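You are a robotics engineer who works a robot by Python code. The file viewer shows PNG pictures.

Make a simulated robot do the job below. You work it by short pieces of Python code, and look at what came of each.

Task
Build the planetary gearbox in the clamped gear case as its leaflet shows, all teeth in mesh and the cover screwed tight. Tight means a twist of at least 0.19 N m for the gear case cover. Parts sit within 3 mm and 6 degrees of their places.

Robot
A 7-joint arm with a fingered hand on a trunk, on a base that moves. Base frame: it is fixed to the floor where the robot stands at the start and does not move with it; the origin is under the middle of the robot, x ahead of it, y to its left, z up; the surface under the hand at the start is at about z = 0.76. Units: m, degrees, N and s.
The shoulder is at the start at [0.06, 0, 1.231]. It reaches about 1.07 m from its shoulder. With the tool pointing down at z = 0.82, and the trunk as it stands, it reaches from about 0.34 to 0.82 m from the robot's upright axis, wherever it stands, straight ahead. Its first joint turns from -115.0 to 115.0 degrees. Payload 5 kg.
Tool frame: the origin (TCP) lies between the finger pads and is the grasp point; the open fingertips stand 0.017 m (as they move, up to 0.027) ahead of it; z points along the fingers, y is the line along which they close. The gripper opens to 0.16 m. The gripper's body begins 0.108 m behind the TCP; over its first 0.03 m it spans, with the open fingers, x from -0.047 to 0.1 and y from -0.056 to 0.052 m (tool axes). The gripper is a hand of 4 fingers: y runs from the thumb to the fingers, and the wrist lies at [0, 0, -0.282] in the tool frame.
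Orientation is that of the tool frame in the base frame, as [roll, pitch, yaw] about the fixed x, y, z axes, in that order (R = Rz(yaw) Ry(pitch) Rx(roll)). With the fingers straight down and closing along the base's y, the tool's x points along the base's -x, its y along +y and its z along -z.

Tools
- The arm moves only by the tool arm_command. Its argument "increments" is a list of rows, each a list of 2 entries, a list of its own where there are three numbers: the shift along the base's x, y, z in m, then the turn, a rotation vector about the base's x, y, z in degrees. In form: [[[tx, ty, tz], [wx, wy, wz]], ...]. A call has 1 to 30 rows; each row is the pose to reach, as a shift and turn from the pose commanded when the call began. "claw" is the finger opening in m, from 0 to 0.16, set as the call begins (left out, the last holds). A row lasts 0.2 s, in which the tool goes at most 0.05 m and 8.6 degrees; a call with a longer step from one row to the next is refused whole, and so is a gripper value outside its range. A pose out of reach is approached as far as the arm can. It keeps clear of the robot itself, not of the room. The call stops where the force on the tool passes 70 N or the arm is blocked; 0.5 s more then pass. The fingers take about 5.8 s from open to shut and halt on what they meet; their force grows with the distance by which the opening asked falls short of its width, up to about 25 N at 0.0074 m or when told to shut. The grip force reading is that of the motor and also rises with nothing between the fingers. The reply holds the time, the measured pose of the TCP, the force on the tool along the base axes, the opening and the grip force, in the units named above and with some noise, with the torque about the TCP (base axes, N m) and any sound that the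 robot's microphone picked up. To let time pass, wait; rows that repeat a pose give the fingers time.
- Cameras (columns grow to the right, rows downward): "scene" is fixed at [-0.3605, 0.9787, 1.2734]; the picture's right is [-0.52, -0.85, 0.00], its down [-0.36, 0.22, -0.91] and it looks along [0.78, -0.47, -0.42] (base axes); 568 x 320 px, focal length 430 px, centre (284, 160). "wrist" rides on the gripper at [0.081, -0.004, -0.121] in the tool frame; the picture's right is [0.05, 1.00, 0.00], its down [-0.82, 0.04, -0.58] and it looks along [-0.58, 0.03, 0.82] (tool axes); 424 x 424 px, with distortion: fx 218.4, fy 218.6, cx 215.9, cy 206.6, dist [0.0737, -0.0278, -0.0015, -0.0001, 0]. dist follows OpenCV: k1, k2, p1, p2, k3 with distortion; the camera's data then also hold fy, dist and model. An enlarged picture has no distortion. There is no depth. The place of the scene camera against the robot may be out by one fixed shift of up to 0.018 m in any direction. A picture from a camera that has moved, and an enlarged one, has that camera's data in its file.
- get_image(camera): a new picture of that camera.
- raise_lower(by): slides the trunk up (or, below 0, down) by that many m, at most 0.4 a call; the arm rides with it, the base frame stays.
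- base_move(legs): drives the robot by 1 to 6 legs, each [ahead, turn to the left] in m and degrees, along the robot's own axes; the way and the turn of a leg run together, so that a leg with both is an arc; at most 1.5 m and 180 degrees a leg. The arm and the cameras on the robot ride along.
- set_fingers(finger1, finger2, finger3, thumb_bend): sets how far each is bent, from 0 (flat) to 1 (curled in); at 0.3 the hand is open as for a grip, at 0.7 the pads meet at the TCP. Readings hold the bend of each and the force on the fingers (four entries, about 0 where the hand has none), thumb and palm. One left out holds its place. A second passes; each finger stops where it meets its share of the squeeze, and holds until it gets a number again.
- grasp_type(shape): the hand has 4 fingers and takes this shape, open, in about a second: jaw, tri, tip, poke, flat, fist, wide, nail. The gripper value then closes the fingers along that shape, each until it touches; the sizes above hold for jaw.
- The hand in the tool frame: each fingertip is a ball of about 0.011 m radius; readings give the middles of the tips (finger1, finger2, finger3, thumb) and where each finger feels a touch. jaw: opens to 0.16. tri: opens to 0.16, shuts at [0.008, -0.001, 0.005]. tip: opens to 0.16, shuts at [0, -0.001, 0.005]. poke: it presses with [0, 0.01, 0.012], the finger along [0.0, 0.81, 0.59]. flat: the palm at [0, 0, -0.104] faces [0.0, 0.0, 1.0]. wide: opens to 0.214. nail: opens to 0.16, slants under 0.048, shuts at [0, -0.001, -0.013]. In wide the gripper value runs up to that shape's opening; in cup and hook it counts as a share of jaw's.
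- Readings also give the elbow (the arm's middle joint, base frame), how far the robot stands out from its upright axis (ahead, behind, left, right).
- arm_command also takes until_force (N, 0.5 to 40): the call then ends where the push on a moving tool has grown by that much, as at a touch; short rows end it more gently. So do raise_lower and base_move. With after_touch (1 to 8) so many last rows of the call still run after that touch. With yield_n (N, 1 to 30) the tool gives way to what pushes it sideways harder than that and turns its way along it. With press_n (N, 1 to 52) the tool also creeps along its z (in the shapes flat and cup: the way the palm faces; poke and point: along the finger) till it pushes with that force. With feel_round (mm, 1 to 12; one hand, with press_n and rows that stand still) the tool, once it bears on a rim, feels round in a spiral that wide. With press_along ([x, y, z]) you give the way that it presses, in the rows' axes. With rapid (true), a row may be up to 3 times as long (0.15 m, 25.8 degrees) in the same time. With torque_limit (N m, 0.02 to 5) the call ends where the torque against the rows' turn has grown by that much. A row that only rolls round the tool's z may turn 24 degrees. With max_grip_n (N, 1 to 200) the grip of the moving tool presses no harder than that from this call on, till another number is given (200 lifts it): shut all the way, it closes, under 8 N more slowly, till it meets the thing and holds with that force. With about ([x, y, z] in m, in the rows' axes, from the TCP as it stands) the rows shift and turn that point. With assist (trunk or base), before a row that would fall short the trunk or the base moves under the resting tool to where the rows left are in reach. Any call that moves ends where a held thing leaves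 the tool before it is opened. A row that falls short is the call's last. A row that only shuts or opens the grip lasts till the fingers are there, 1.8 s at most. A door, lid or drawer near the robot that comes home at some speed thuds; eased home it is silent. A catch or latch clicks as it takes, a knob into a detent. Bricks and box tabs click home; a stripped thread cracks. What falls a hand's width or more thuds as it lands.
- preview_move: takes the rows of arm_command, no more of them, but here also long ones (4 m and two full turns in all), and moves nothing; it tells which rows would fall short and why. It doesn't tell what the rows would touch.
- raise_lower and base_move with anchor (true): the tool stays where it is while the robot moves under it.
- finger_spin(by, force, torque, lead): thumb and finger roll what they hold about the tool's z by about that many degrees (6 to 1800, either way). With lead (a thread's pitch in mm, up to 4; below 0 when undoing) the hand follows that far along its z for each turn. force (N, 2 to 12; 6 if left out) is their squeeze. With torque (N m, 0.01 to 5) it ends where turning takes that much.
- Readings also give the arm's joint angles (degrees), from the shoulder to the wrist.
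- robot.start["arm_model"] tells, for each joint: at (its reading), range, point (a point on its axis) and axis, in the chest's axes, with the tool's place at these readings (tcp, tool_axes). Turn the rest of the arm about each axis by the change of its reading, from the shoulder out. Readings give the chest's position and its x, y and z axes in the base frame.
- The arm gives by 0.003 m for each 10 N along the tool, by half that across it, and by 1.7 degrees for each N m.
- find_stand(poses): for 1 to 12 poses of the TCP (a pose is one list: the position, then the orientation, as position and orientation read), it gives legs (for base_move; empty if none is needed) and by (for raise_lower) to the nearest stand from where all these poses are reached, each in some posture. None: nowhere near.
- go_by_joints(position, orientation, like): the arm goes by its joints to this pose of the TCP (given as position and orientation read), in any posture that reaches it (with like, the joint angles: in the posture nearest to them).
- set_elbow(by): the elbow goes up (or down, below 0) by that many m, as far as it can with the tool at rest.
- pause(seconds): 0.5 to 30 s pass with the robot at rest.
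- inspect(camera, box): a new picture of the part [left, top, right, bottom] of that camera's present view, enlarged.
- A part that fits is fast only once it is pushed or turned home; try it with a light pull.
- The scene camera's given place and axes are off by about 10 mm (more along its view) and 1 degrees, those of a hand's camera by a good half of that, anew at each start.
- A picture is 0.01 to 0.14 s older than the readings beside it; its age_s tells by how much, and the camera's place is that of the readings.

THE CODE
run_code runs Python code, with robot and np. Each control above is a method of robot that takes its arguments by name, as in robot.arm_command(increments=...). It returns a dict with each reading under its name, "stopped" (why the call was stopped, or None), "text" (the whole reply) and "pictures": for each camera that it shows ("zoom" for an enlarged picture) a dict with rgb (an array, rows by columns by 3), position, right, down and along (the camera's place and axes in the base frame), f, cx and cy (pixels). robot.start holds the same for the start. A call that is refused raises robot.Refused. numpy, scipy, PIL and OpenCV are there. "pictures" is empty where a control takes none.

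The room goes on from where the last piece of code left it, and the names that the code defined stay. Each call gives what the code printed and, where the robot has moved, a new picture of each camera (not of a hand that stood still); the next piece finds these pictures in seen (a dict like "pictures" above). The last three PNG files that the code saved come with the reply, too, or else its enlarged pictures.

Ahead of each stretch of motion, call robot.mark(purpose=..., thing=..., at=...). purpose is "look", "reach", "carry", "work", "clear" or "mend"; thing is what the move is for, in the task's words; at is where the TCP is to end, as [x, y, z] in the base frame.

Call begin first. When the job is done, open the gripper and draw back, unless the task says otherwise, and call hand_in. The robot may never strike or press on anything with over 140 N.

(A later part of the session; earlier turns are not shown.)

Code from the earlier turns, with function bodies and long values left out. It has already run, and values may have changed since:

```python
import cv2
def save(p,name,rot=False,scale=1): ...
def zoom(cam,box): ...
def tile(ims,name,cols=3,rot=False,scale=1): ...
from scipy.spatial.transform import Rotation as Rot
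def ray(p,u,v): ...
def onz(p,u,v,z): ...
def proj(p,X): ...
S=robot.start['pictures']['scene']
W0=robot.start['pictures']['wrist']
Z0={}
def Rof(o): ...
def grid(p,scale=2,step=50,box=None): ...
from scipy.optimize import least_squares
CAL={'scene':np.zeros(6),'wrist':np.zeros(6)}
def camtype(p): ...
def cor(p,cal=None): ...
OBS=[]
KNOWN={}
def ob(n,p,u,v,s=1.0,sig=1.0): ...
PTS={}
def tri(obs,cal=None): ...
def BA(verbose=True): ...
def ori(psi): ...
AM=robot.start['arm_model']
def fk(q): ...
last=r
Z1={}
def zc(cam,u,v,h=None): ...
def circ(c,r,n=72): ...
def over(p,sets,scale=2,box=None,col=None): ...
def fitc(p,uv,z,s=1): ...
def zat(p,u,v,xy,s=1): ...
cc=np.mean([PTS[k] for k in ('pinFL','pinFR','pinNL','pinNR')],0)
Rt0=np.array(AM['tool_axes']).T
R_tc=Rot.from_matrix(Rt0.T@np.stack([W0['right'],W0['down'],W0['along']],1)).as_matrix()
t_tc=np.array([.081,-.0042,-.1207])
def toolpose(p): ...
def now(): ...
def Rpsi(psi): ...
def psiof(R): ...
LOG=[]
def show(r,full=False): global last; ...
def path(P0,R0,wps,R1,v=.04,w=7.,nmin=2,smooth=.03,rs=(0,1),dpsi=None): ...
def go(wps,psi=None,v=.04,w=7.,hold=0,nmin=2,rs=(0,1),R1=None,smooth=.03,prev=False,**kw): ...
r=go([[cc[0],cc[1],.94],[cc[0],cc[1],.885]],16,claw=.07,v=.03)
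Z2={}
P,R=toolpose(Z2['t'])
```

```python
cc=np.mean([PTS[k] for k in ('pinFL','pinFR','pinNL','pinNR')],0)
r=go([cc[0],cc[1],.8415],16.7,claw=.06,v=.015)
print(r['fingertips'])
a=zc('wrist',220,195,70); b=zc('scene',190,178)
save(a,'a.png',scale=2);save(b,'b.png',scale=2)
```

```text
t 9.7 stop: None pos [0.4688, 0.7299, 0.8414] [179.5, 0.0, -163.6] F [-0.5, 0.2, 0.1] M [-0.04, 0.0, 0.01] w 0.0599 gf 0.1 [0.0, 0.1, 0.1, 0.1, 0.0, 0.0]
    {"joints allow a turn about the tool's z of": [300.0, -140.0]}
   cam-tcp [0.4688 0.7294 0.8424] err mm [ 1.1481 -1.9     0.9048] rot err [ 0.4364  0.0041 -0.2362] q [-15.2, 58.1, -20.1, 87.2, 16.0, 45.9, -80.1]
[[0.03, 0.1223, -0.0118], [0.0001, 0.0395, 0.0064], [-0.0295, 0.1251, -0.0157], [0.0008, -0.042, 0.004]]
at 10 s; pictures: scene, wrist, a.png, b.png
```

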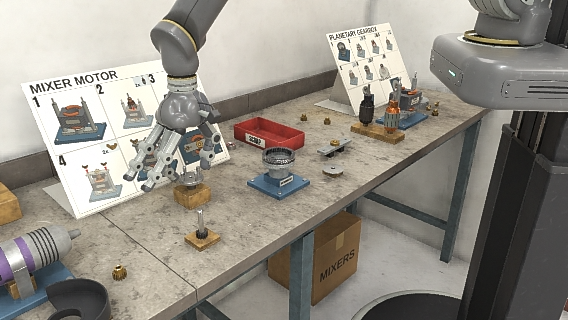

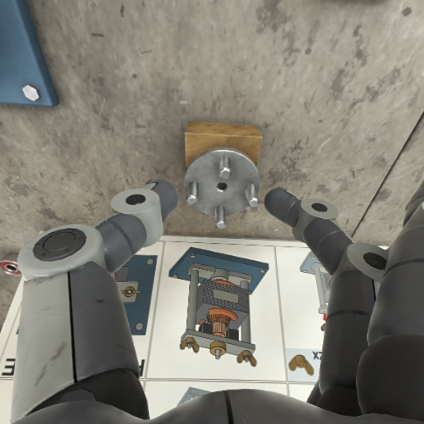

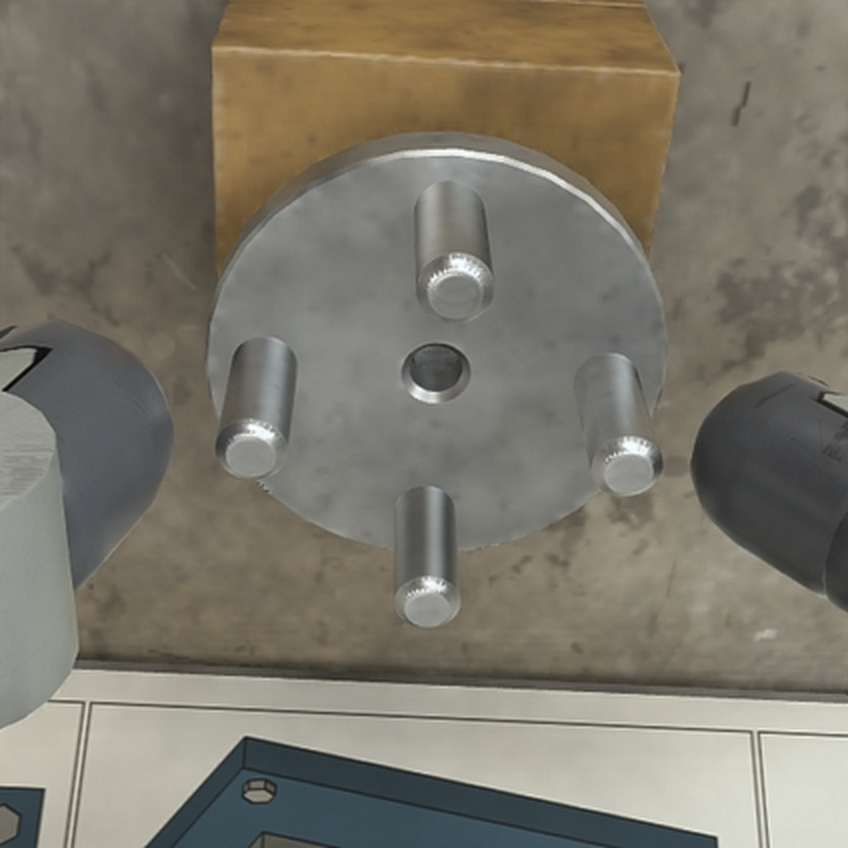

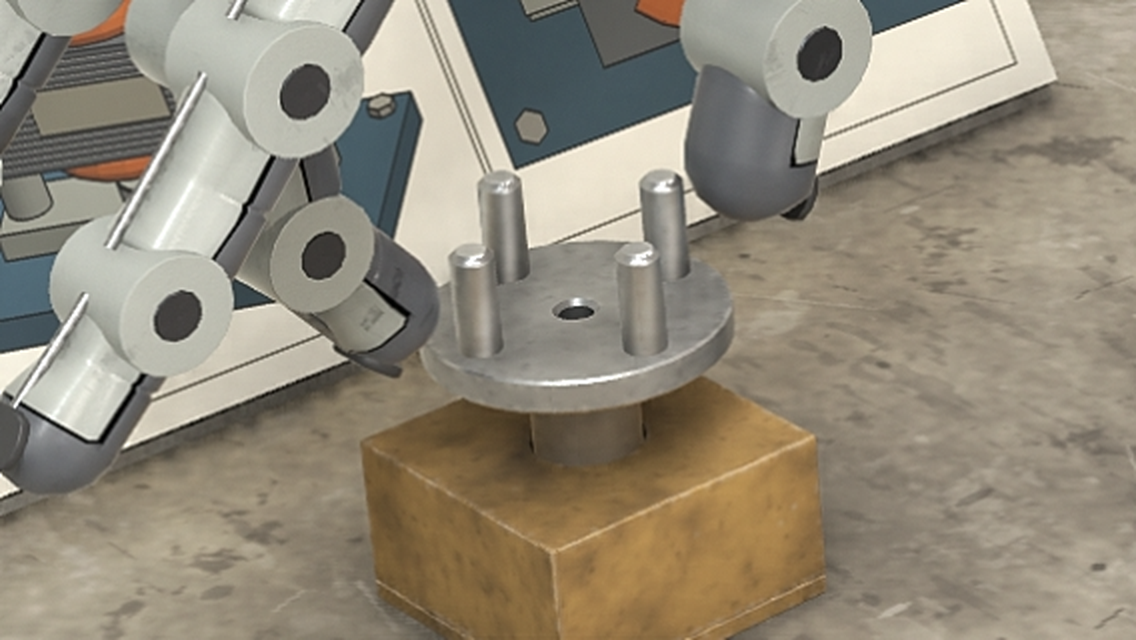

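```python
def intool(p,X):
    P,R=toolpose(p); return R.inv().apply(np.array(X)-P)
Z3=a
for n,(u,v) in dict(pinNR=(456,296),pinFR=(252,456),pinNL=(628,473),pinFL=(428,609),chole=(436,373)).items():
    X=onz(cor(a),u/2,v/2,PTS[n][2]); print(n,(X-PTS[n])*1e3,intool(a,X)*1e3)
P,R=toolpose(a)
def ball(p,c,r,n=36):
    d=c-cor(p)['position'];d/=np.linalg.norm(d);e=np.cross(d,[0,0,1.]);e/=np.linalg.norm(e);f=np.cross(d,e);t=np.linspace(0,2*np.pi,n)[:,None]
    return c+r*(np.cos(t)*e+np.sin(t)*f)
T=[P+R.apply(x) for x in ([0,.0395,.0062],[0,-.0423,.004])]
save(over(a,[ball(a,T[0],.0107),ball(a,T[1],.0124)]),'a.png');save(over(b,[ball(b,T[0],.0107),ball(b,T[1],.0124),[PTS[k] for k in ('pinFL','pinFR','pinNL','pinNR')]]),'b.png')
```

```text
pinNR [ 1.3677 -1.2204  0.    ] [20.6996  0.5001  1.113 ]
pinFR [ 1.1364 -1.117   0.    ] [ -0.2454 -20.4946   0.9059]
pinNL [ 1.3335 -1.3226  0.    ] [-0.2106 21.6545  1.2945]
pinFL [ 1.3298 -1.3213  0.    ] [-21.5273   0.6549   1.3079]
chole [ 1.327  -1.3317  0.    ] [ 0.0269  0.3755 20.9161]
at 10 s; pictures: a.png, b.png
```

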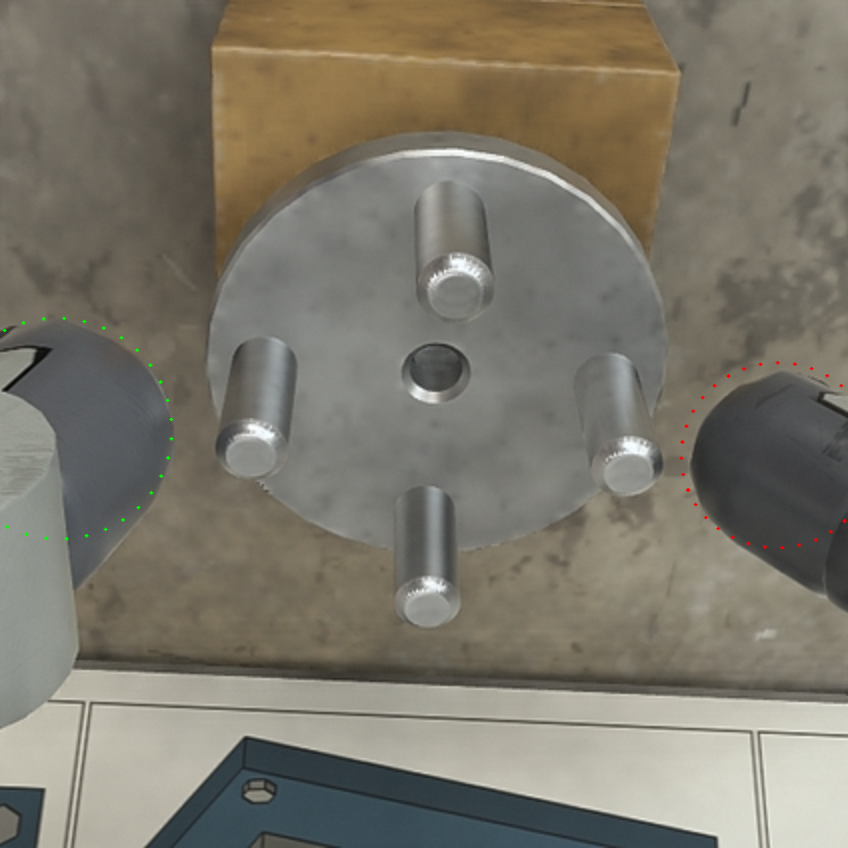

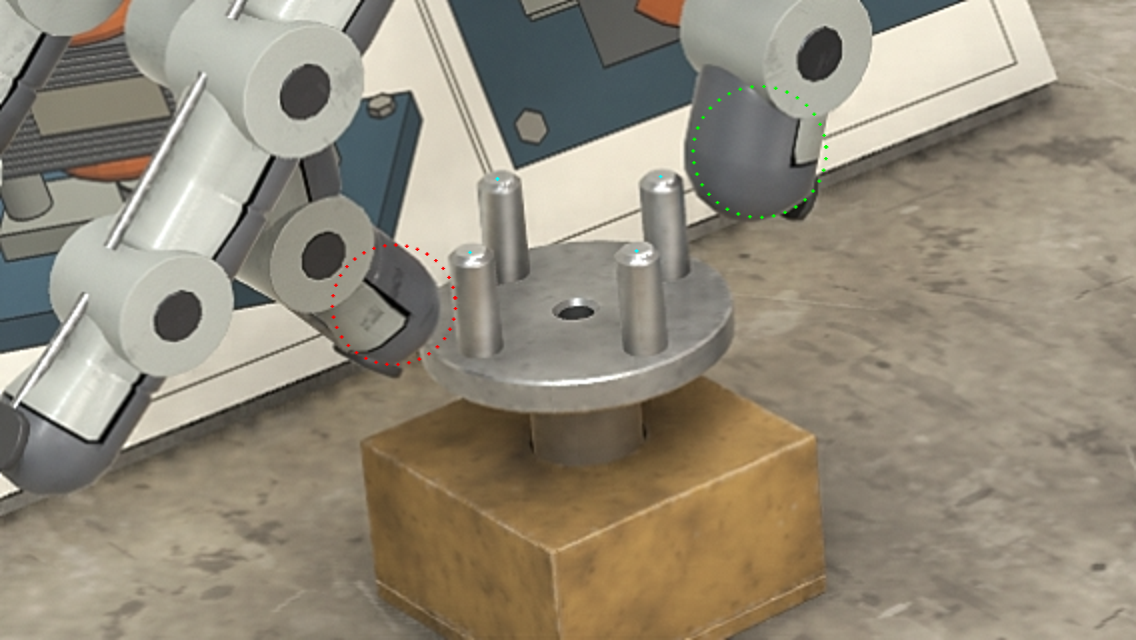

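```python
def grip(c,n=1,**kw):
    r=robot.arm_command(increments=[[[0,0,0],[0,0,0]]]*n,claw=c,**kw); show(r); print('   tips',r['fingertips']); return r
r=grip(0,max_grip_n=12)
print(r['text'])
a=zc('wrist',220,195,70); b=zc('scene',190,178)
def both(a,b,name='a.png',s=1.5):
    A=a['rgb'] if isinstance(a,dict) else a; B=b['rgb'] if isinstance(b,dict) else b
    o=np.zeros((max(A.shape[0],B.shape[0]),A.shape[1]+B.shape[1],3),np.uint8);o[:A.shape[0],:A.shape[1]]=A;o[:B.shape[0],A.shape[1]:]=B;save(o,name,scale=s)
both(a,b)
```

```text
t 11.2 stop: None pos [0.4675, 0.7305, 0.8399] [179.4, 0.0, -163.6] F [0.0, -0.4, -0.4] M [-0.01, 0.03, -0.01] w 0.0464 gf 12.2 [0.1, 10.0, 0.1, 0.0, 10.1, 0.0]
    {'mean force': [-0.07, -0.15, 0.08], 'touch': [None, [0.0016, 0.0267, 0.0061], None, [0.0003, -0.0243, 0.003]], "joints allow a turn about the tool's z of": [300.0, -140.0]}
   tips [[0.03, 0.1112, -0.0021], [0.0002, 0.0335, 0.0057], [-0.0302, 0.1108, -0.0037], [0.0004, -0.0342, 0.0043]]
t: 11.2
position: [0.4675, 0.7305, 0.8399]
orientation: [179.4, 0.0, -163.6]
ft_force: [0.0, -0.4, -0.4]
mean force: [-0.07, -0.15, 0.08]
moment: [-0.01, 0.03, -0.01]
grip_width: 0.0464
finger_force: 12.2
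shape: tip
bend: [0.14, 0.59, 0.13, 0.59]
finger forces: [0.1, 10.0, 0.1, 0.0, 10.1, 0.0]
fingertips: [[0.03, 0.1112, -0.0021], [0.0002, 0.0335, 0.0057], [-0.0302, 0.1108, -0.0037], [0.0004, -0.0342, 0.0043]]
touch: [-, [0.0016, 0.0267, 0.0061], -, [0.0003, -0.0243, 0.003]]
joint angles: [-15.2, 58.1, -20.1, 87.2, 16.1, 45.8, -80.0]
elbow: [0.2631, 0.5384, 1.4029]
joints allow a turn about the tool's z of: [300.0, -140.0]
trunk travel left (down, up): [-0.84, 0.15]
robot x, y, heading: [0.1092, 0.1619, 56.8]
stands out: [0.784, 0.302, 0.345, 0.345]
chest position: [0.1086, 0.1633, 1.2306]
chest axes: [[0.5532, 0.8331, -0.0002], [-0.8331, 0.5532, -0.0001], [0.0, 0.0002, 1.0]]
at 11 s; pictures: scene, wrist, a.png
```

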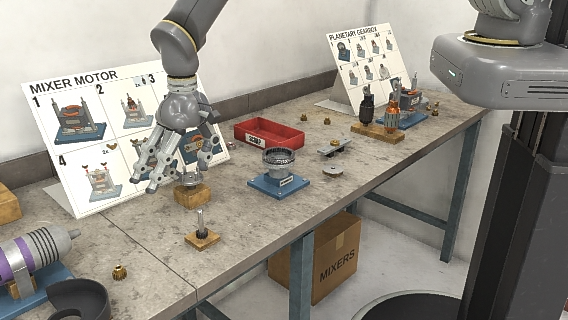

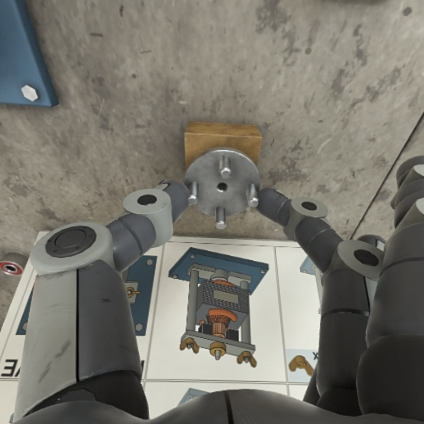

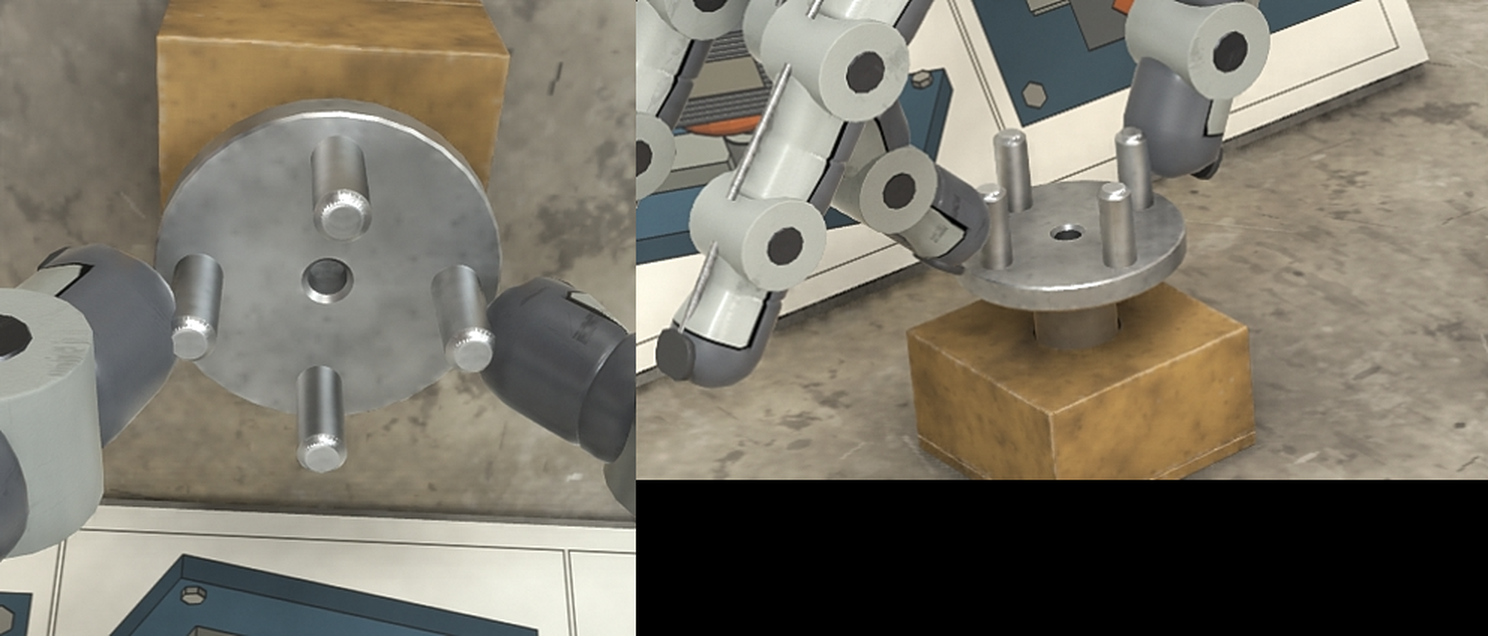

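```python
print(now()[0])
CMD=[np.array([cc[0]+.0003,cc[1]-.00165,.8416]),Rot.from_rotvec([.5,-.11,-.07],degrees=True)*Rpsi(16.7)]
def send(rows,**kw):
    r=robot.arm_command(increments=rows,**kw); show(r)
    P,R=now()
    if r['stopped'] or 'press_n' in kw or 'yield_n' in kw:
        CMD[0]=(P+np.array(r['position']))/2; CMD[1]=R
    else:
        CMD[0]=CMD[0]+np.array(rows[-1][0]); CMD[1]=Rot.from_rotvec(rows[-1][1],degrees=True)*CMD[1]
    print('   cmd',CMD[0],'psi %.1f'%psiof(CMD[1]),'cam err mm',np.round((P-CMD[0])*1e3,1),'rot err',np.round((R*CMD[1].inv()).as_rotvec(degrees=True),2),'q',r['joint angles'])
    return r
def go(wps,psi=None,v=.04,w=7.,hold=0,nmin=2,rs=(0,1),R1=None,smooth=.03,prev=False,**kw):
    P0,R0=CMD
    if np.ndim(wps)==1: wps=[wps]
    if R1 is None: R1=R0 if psi is None else Rpsi(psi)
    rows=path(P0,R0,wps,R1,v,w,nmin,smooth,rs); rows+= [rows[-1]]*hold
    if prev: print(len(rows),robot.preview_move(increments=rows[:30])['text']); return
    assert len(rows)<=30,len(rows)
    return send(rows,**kw)
for z in (.845,.846,.847):
    print(fitc(Z0['case'],[(288,92),(437,32),(587,92),(437,157),(330,49),(545,49)],z,1.5),fitc(Z1['case'],[(768,390),(490,97),(132,480),(410,779),(665,665),(235,225)],z,2))
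CASE=(PTS['cbL']+PTS['cbR'])[:2]/2; print(CASE)
robot.mark(purpose='carry',thing='planet carrier',at=[CASE[0],CASE[1],0.868])
c=CMD[0]
r=go([[c[0],c[1],.945],[CASE[0],CASE[1],.945],[CASE[0],CASE[1],.933]],v=.022,smooth=.035)
a=zc('wrist',220,175,80); b=zoom('scene',[208,95,348,175]); both(a,b)
```

```text
[0.4681 0.7304 0.8407]
(array([0.4371, 0.5212, 0.845 ]), np.float64(0.04019536452130477), np.float64(0.00042642282243695)) (array([0.4351, 0.5235, 0.845 ]), np.float64(0.04022077338596087), np.float64(0.0004966476943989972))
(array([0.4353, 0.5223, 0.846 ]), np.float64(0.04010197425159194), np.float64(0.00042543206783438844)) (array([0.4352, 0.5232, 0.846 ]), np.float64(0.040104137243441425), np.float64(0.0004952074667159204))
(array([0.4334, 0.5234, 0.847 ]), np.float64(0.040008583981879106), np.float64(0.00042444131323189627)) (array([0.4353, 0.5229, 0.847 ]), np.float64(0.039987501100922036), np.float64(0.0004937672390328246))
[0.4353 0.5227]
t 15.0 stop: None pos [0.4356, 0.523, 0.9333] [179.4, 0.0, -163.6] F [0.1, 0.0, -2.1] M [0.01, -0.01, -0.02] w 0.0463 gf 12.2 [0.1, 10.0, 0.1, 0.1, 10.0, 0.1]
    {'touch': [None, [0.001, 0.0257, 0.0064], None, [0.0015, -0.0237, 0.0031]], "joints allow a turn about the tool's z of": [340.0, -150.0]}
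   cmd [0.4353 0.5227 0.933 ] psi 16.6 cam err mm [0.4 1.  0.6] rot err [ 0.03  0.16 -0.12] q [-11.3, 30.9, -24.1, 125.7, 19.1, 32.6, -92.7]
at 15 s; pictures: scene, wrist, a.png
```

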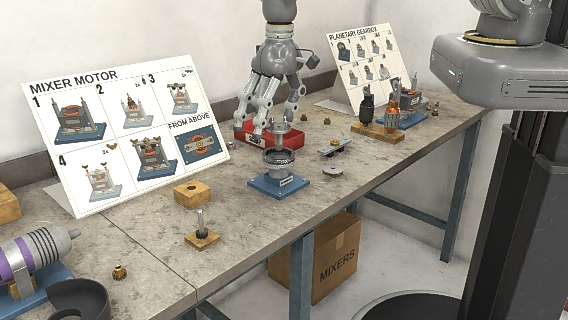

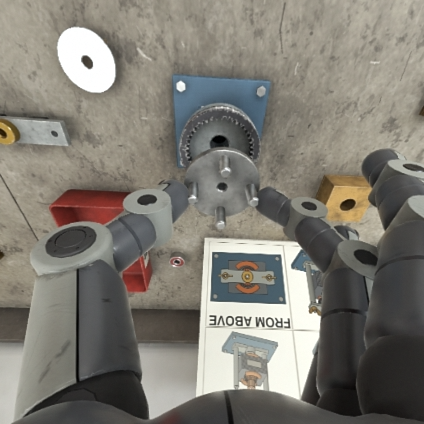

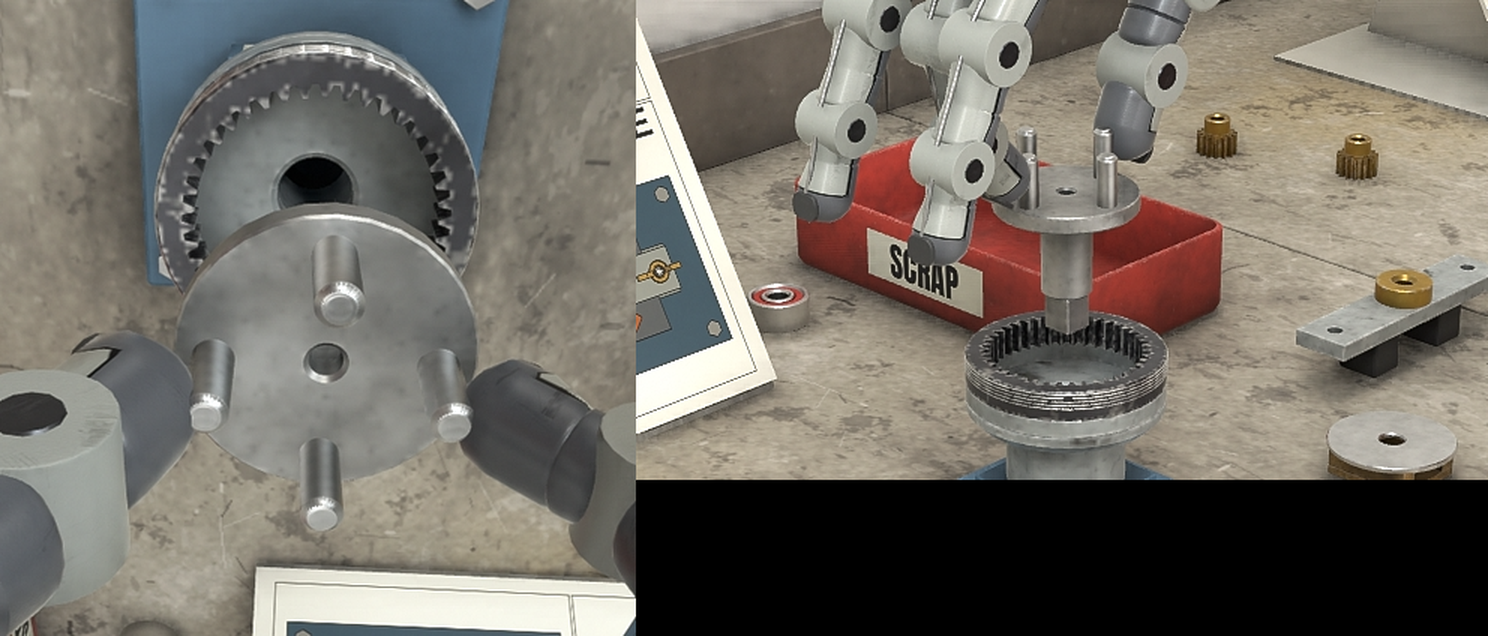

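```python
Z4={}
Z4['case']=zc('wrist',220,135,48); Z4['carr']=zc('wrist',222,190,42); Z4['b']=zc('wrist',221,100,52); Z4['washer']=zc('wrist',87,60,38); Z4['bear']=zc('wrist',180,255)
Z4['s']=zc('scene',279,142,52)
Z0['washer2']=zc('scene',333,170)
tile([Z4[k] for k in ('case','carr','b','washer','bear')],'a.png',cols=3,scale=1.5)
tile([Z4['s'],Z0['washer2']],'b.png',cols=1,scale=2)
```

```text
at 15 s; pictures: a.png, b.png
```

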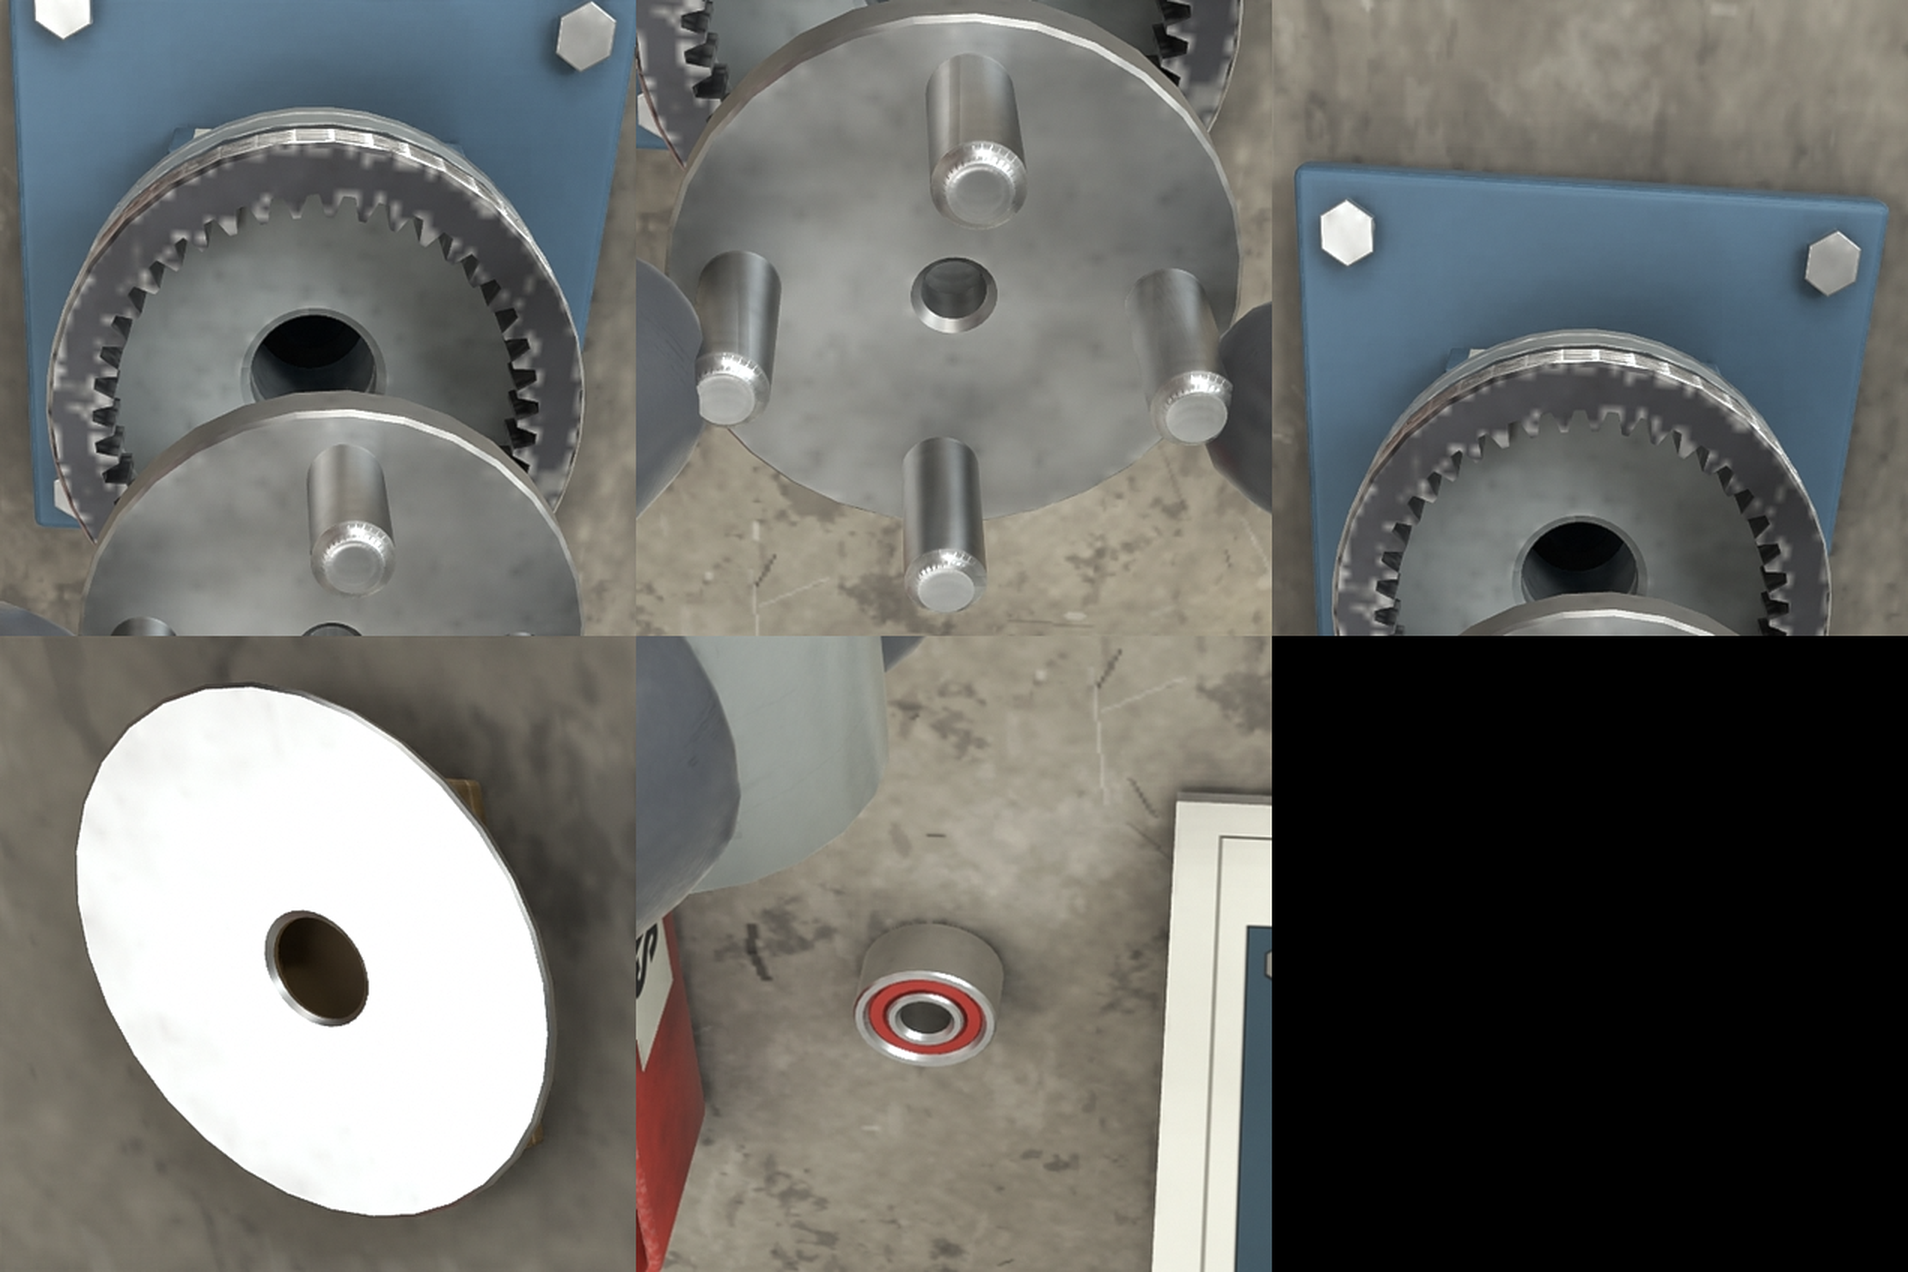

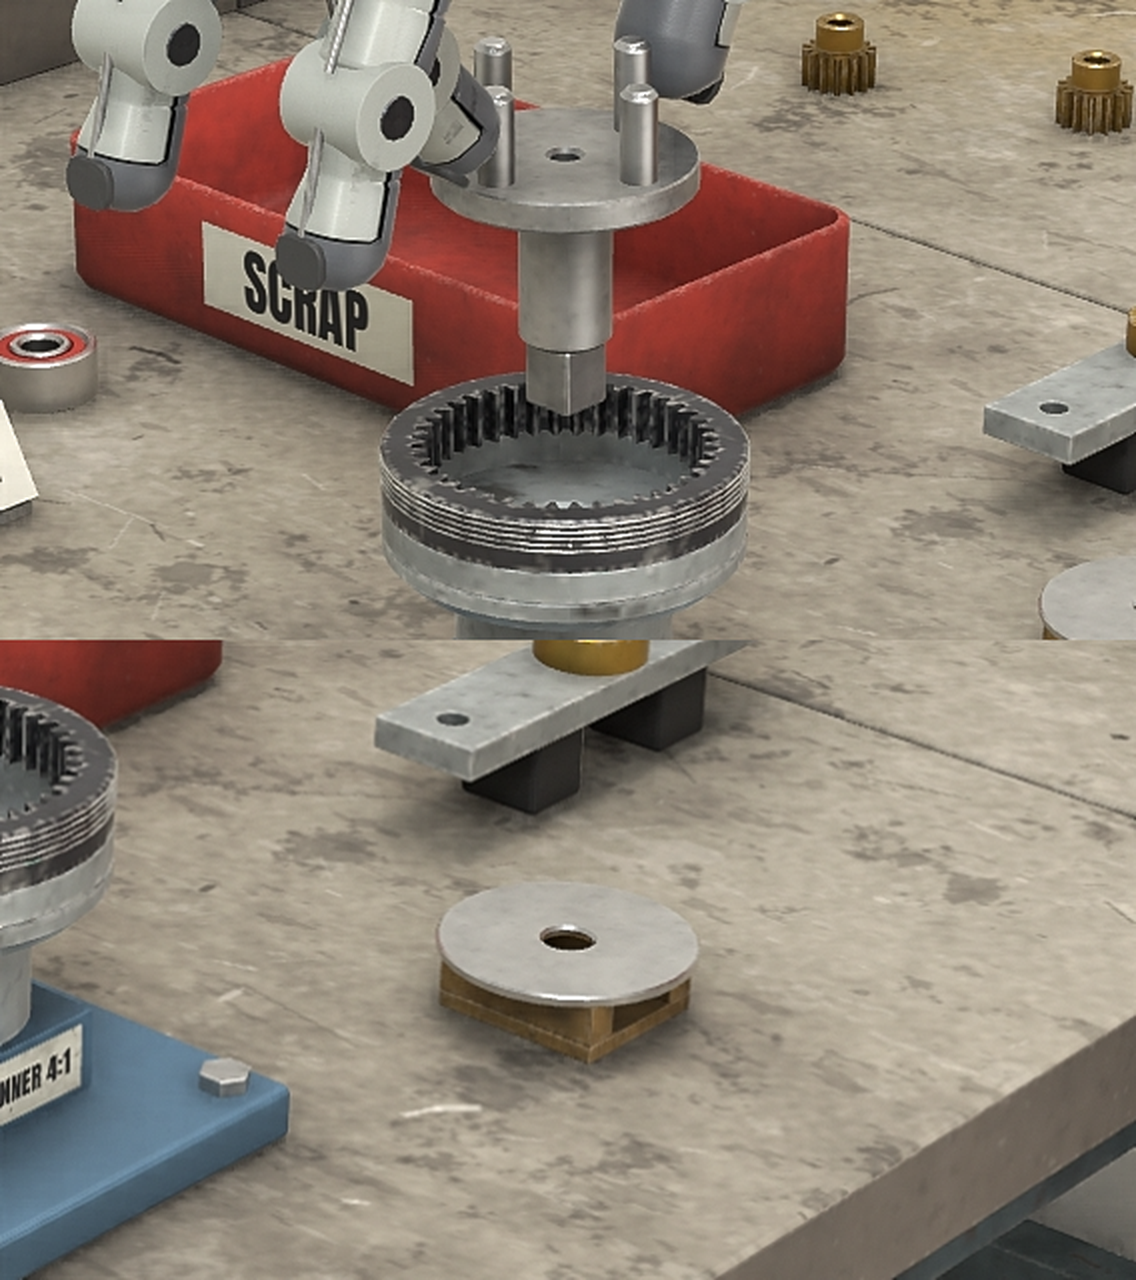

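```python
ST={}
def skey(p): return tuple(np.round(p['position'],4))
def cor(p,cal=None,st=None):
    ct=camtype(p); d=(cal or CAL)[ct]
    R=np.stack([p['right'],p['down'],p['along']],1)
    q=dict(p); pos=p['position']+R@d[:3]
    R2=R@cv2.Rodrigues(np.array(d[3:]))[0]
    s=(ST if st is None else st).get(skey(p)) if ct=='wrist' else None
    if s is not None:
        pos=pos+s[:3]; R2=cv2.Rodrigues(np.array(s[3:]))[0]@R2
    q['position']=pos; q['right'],q['down'],q['along']=R2.T
    return q
def tpose(p,st=None):
    s=(ST if st is None else st).get(skey(p),np.zeros(6))
    R=cv2.Rodrigues(np.array(s[3:]))[0]@np.stack([p['right'],p['down'],p['along']],1)@R_tc.T
    return p['position']+s[:3]-R@t_tc,R
def intool(p,X):
    P,R=tpose(p); return (np.array(X)-P)@R
CONS=[]  # functions (X dict, st)->residual array
def BA(show=()):
    names=sorted(set(o[0] for o in OBS))
    names=[n for n in names if n in KNOWN or n in PTS or sum(o[0]==n for o in OBS)>1]
    X0=[PTS[n] if n in PTS else KNOWN[n][0] if n in KNOWN else tri([o[1:4] for o in OBS if o[0]==n]) for n in names]
    use=[o for o in OBS if o[0] in names]
    keys=sorted(set(skey(o[1]) for o in use if camtype(o[1])=='wrist'))
    idx=np.array([names.index(o[0]) for o in use]); nk=len(keys)
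    allk=[skey(S)]+keys; rep={skey(o[1]):o[1] for o in use}
    kid=np.array([allk.index(skey(o[1])) for o in use])
    xy=np.array([[(o[2]-o[1]['cx'])/o[1]['f'],(o[3]-o[1]['cy'])/o[1]['f']] for o in use]); wt=np.array([o[1]['f']/o[4] for o in use])
    def res(x):
        cal={'scene':x[:6],'wrist':x[6:12]};sv=x[12:12+6*nk].reshape(-1,6);st=dict(zip(keys,sv));X=x[12+6*nk:].reshape(-1,3)
        qs=[cor(rep[k],cal,st) for k in allk]
        Pc=np.array([q['position'] for q in qs]);Rc=np.array([[q['right'],q['down'],q['along']] for q in qs])
        c=np.einsum('nij,nj->ni',Rc[kid],X[idx]-Pc[kid])
        r=[x[:3]/.015,x[3:6]/.017,x[6:9]/.005,x[9:12]/.01,((c[:,:2]/c[:,2:]-xy)*wt[:,None]).ravel(),(sv/np.array([.0006]*3+[.0015]*3)).ravel()]
        D=dict(zip(names,X))
        for n,(P,s) in KNOWN.items():
            if n in D: r.append((D[n]-P)/s)
        for f in CONS: r.append(np.atleast_1d(f(D,st)))
        return np.concatenate(r)
    s=least_squares(res,np.r_[CAL['scene'],CAL['wrist'],np.ravel([ST.get(k,np.zeros(6)) for k in keys]),np.ravel(X0)],x_scale=.001,max_nfev=15)
    CAL['scene']=s.x[:6];CAL['wrist']=s.x[6:12]
    sd=np.sqrt(np.diag(np.linalg.inv(s.jac.T@s.jac)))
    for i,k in enumerate(keys): ST[k]=s.x[12+6*i:18+6*i]
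    o0=12+6*nk
    for i,n in enumerate(names): PTS[n]=s.x[o0+3*i:o0+3+3*i]
    print('scene',s.x[:6],sd[:6]);print('wrist',s.x[6:12],sd[6:12],'cost %.1f'%s.cost,'n',len(s.fun)-len(s.x))
    rr=s.fun[12:12+2*len(use)].reshape(-1,2)
    for i,n in enumerate(names):
        m=np.abs(rr[idx==i]).max()
        if show is True or n in show or m>2: print(n,PTS[n],sd[o0+3*i:o0+3+3*i],'maxres %.1f'%m)
for n,t in dict(th2=[0,-.0477,.0041],fi2=[0,.0453,.006],f12=[.03,.1225,-.0129]).items():
    KNOWN.pop(n,None)
    def f(D,st,n=n,t=t,p=Z2['t']):
        P,R=tpose(p,st); return ((D[n]-P)@R-t)/np.array([.0003,.0006,.0006])
    CONS.append(f)
CONS.append(lambda D,st:[(np.linalg.norm(D['pinFL']-D['pinNR'])-.042)/.0001,(np.linalg.norm(D['pinFR']-D['pinNL'])-.042)/.0001,(D['cbL'][2]-D['cbR'][2])/.0001,(D['cbL'][2]-D['cbN'][2])/.0001])
for n,(u,v) in dict(pinNR=(456,296),pinFR=(252,456),pinNL=(628,473),pinFL=(428,609),chole=(436,373)).items(): ob(n,Z3,u,v,2)
ob('cbR',Z4['b'],1347-1272,232,1.5);ob('cbN',Z4['b'],1834-1272,263,1.5);ob('bear',Z4['bear'],926-636,1018-636,1.5)
ob('washer',Z4['washer'],316,968-636,1.5);ob('washer',Z0['washer2'],568,938-640,2)
for n,(w_,s_) in dict(hNR=((979,192),(639,90)),hFR=((726,399),(631,41)),hFL=((945,590),(493,42)),hC=((954,295),(565,154))).items():
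    ob(n,Z4['carr'],w_[0]-636,w_[1],1.5); ob(n,Z4['s'],*s_,2)
ob('p2',Z4['s'],840,20,2);ob('p3',Z4['s'],1097,58,2)
BA(('hNR','hFR','hFL','hC','cbL','cbR','cbN','washer','bear','p4','corner'))
CASE=(PTS['cbL']+PTS['cbR'])[:2]/2; print(CASE)
for z in (.823,.825): print(fitc(Z4['case'],[(241,375),(315,308),(385,378),(262,328),(366,330)],z,1.5),fitc(Z1['case'],[(323,445),(425,337),(501,422),(400,529)],z,2))
print(tpose(Z4['case']),CMD[0])
print('shaft bottom',zat(Z4['s'],566,400,CASE,2))
print({k:np.round(v*1e3,1) for k,v in ST.items()})
```

```text
scene [-0.0081  0.0047 -0.0079 -0.0163 -0.0029 -0.0138] [0.0025 0.0032 0.002  0.0031 0.0022 0.0017]
wrist [-0.0032 -0.001  -0.0019 -0.0018 -0.0046 -0.0063] [0.0006 0.0006 0.0007 0.0031 0.0024 0.0022] cost 14.0 n 71
bear [0.6953 0.5332 0.7736] [0.0011 0.0007 0.0014] maxres 0.2
cbL [0.466  0.5791 0.7763] [0.0008 0.0006 0.0008] maxres 0.5
cbN [0.3794 0.5536 0.7763] [0.0008 0.0007 0.0008] maxres 0.3
cbR [0.4049 0.4673 0.7763] [0.0008 0.0007 0.0008] maxres 0.2
corner [ 0.5939 -0.5395  0.7583] [0.0023 0.0025 0.0016] maxres 0.4
hC [0.4353 0.524  0.9138] [0.0007 0.0006 0.0008] maxres 0.2
hFL [0.4554 0.5301 0.9336] [0.0008 0.0006 0.0008] maxres 0.4
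hFR [0.4413 0.5042 0.9335] [0.0008 0.0006 0.0008] maxres 0.2
hNR [0.4149 0.518  0.9335] [0.0007 0.0006 0.0008] maxres 0.5
p4 [ 0.6049 -0.2186  0.781 ] [0.0015 0.0011 0.0011] maxres 0.7
washer [0.4177 0.3718 0.7773] [0.0009 0.0009 0.001 ] maxres 0.1
[0.4355 0.5232]
(array([0.4367, 0.5236, 0.823 ]), np.float64(0.01179494426391888), np.float64(4.037000839283318e-05)) (array([0.4351, 0.5243, 0.823 ]), np.float64(0.011831908463867035), np.float64(4.415296740284992e-06))
(array([0.436 , 0.5233, 0.825 ]), np.float64(0.011693263485677933), np.float64(4.002199031160845e-05)) (array([0.4353, 0.5238, 0.825 ]), np.float64(0.011767265717717931), np.float64(4.3911740970753766e-06))
(array([0.4359, 0.5232, 0.9336]), array([[-0.9588, -0.284 , -0.0004],
       [-0.2839,  0.9588,  0.0085],
       [-0.0022,  0.0083, -1.    ]])) [0.4353 0.5227 0.933 ]
shaft bottom [0.4354 0.5231 0.8568]
{(np.float64(0.3593), np.float64(0.4955), np.float64(1.0541)): array([ 0.2, -0.3,  0. , -0.7, -0.5, -0.3]), (np.float64(0.3917), np.float64(0.7055), np.float64(1.006)): array([ 0.6, -0.4, -0.2,  0.1, -0.1, -1. ]), (np.float64(0.3923), np.float64(0.7015), np.float64(0.9629)): array([-0.5,  0.6,  0.1,  0.5,  0.3,  0.4]), (np.float64(0.4245), np.float64(-0.1607), np.float64(1.188)): array([-0. , -0. ,  0.1, -0.1, -0. , -0.4]), (np.float64(0.4791), np.float64(0.4296), np.float64(1.1882)): array([-0.3,  0.1, -0.1,  0.2,  0.5,  1.4])}
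at 15 s; pictures: none, as the robot has not moved
```

```python
r=go([[.4356,.5222,.915],[.4356,.5222,.866]],v=.008,until_force=3)
a=zc('wrist',220,180,70); b=zc('scene',279,155); both(a,b)
```

```text
t 18.3 stop: None pos [0.4356, 0.5233, 0.8651] [179.4, 0.0, -163.4] F [-0.2, -0.6, -1.9] M [0.01, -0.01, -0.01] w 0.0463 gf 12.0 [0.0, 10.0, 0.1, 0.0, 9.9, 0.0]
    {'touch': [None, [0.0011, 0.0254, 0.0054], None, [0.0007, -0.0237, 0.0046]], "joints allow a turn about the tool's z of": [320.0, -150.0]}
   cmd [0.4356 0.5222 0.866 ] psi 16.6 cam err mm [ 0.6  0.1 -0.2] rot err [-0.11  0.21 -0.11] q [-4.3, 39.5, -16.0, 124.4, 26.8, 23.0, -95.1]
at 18 s; pictures: scene, wrist, a.png
```

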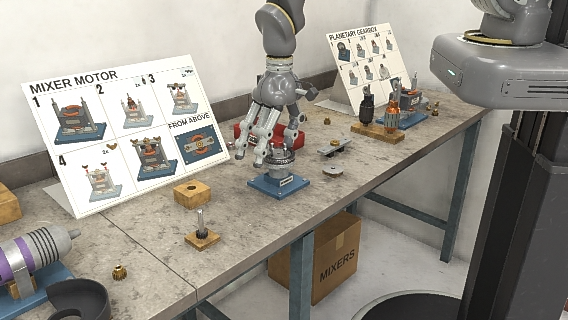

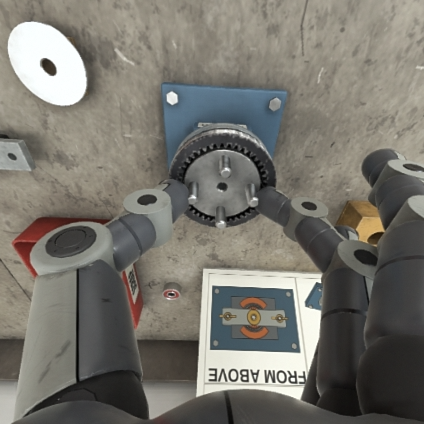

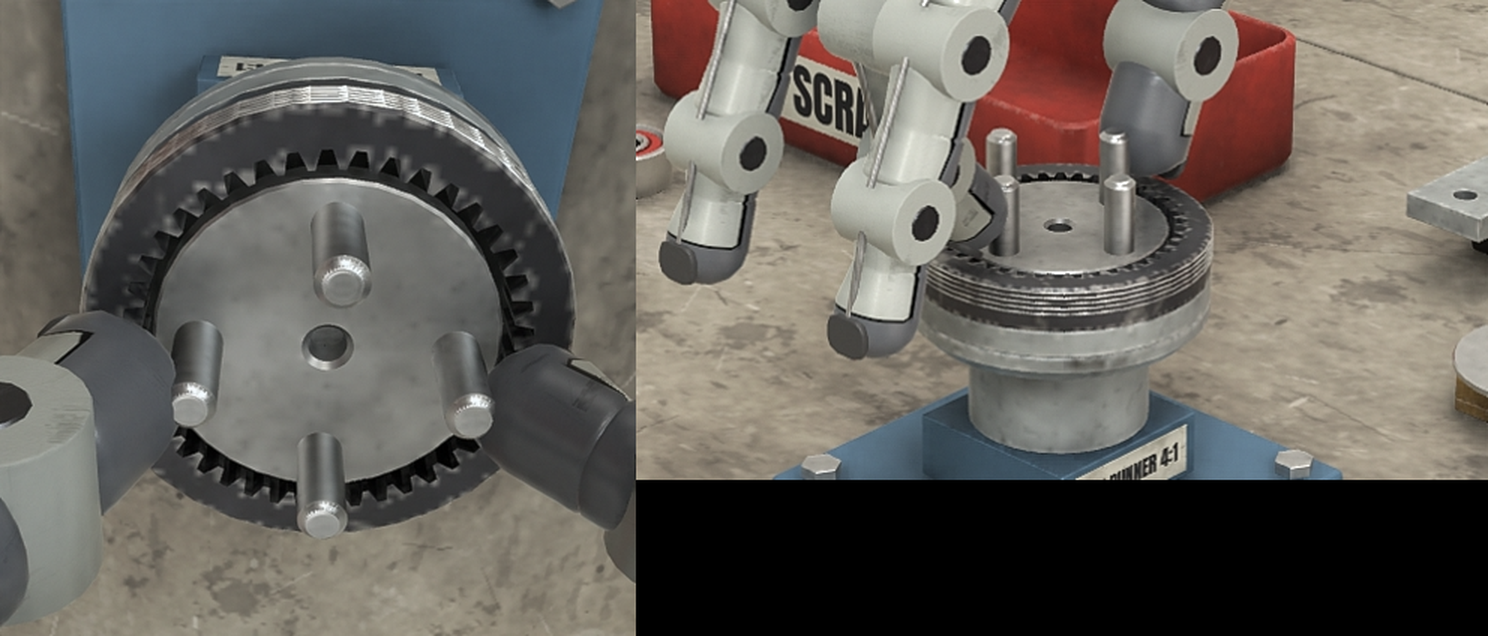

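```python
Z5={'ring':a,'b':zc('wrist',224,105,62),'washer':zc('wrist',48,64,46)}
r=go([.4356,.5222,.8625],v=.0015,until_force=1.5)
robot.mark(purpose='clear',thing='planet carrier',at=CMD[0].tolist())
r=grip(.056)
Z6={'case':zc('wrist',222,178,52),'b':zc('wrist',224,105,62),'s':zc('scene',279,155)}
both(Z6['case'],Z6['s'],s=2)
tile([Z5['b'],Z6['b'],Z5['washer']],'b.png',scale=1.5)
```

```text
t 19.6 stop: stopped in row 4: the force on the tool changed by as much as was asked; the commanded pose now lies on the row's line, as far along as the tool got pos [0.4357, 0.523, 0.8645] [179.5, 0.1, -163.5] F [0.1, 0.3, -2.1] M [0.0, 0.01, 0.02] w 0.0464 gf 12.0 [0.1, 10.2, 0.0, 0.0, 10.8, 0.0]
    {'touch': [None, [0.0011, 0.0262, 0.0057], None, [0.0011, -0.0248, 0.0046]], "joints allow a turn about the tool's z of": [320.0, -150.0], 'stopped in row 4': "the force on the tool changed by as much as was asked; the commanded pose now lies on the row's line, as far along as the tool got"}
   cmd [0.436  0.5225 0.8645] psi 16.4 cam err mm [ 0.3 -0.5 -0. ] rot err [0. 0. 0.] q [-4.2, 39.7, -15.9, 124.3, 26.8, 22.9, -95.1]
t 20.9 stop: None pos [0.4357, 0.5231, 0.8644] [179.4, 0.1, -163.5] F [0.6, -0.4, 0.0] M [0.0, -0.01, 0.0] w 0.0553 gf 0.1 [0.0, 0.1, 0.0, 0.1, 0.0, 0.0]
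    {'mean force': [-0.06, 0.25, -0.36], "joints allow a turn about the tool's z of": [320.0, -150.0]}
   tips [[0.0299, 0.1222, -0.013], [0.0001, 0.0383, 0.0064], [-0.0308, 0.1229, -0.0138], [-0.0004, -0.0401, 0.0046]]
at 21 s; pictures: scene, wrist, a.png, b.png
```

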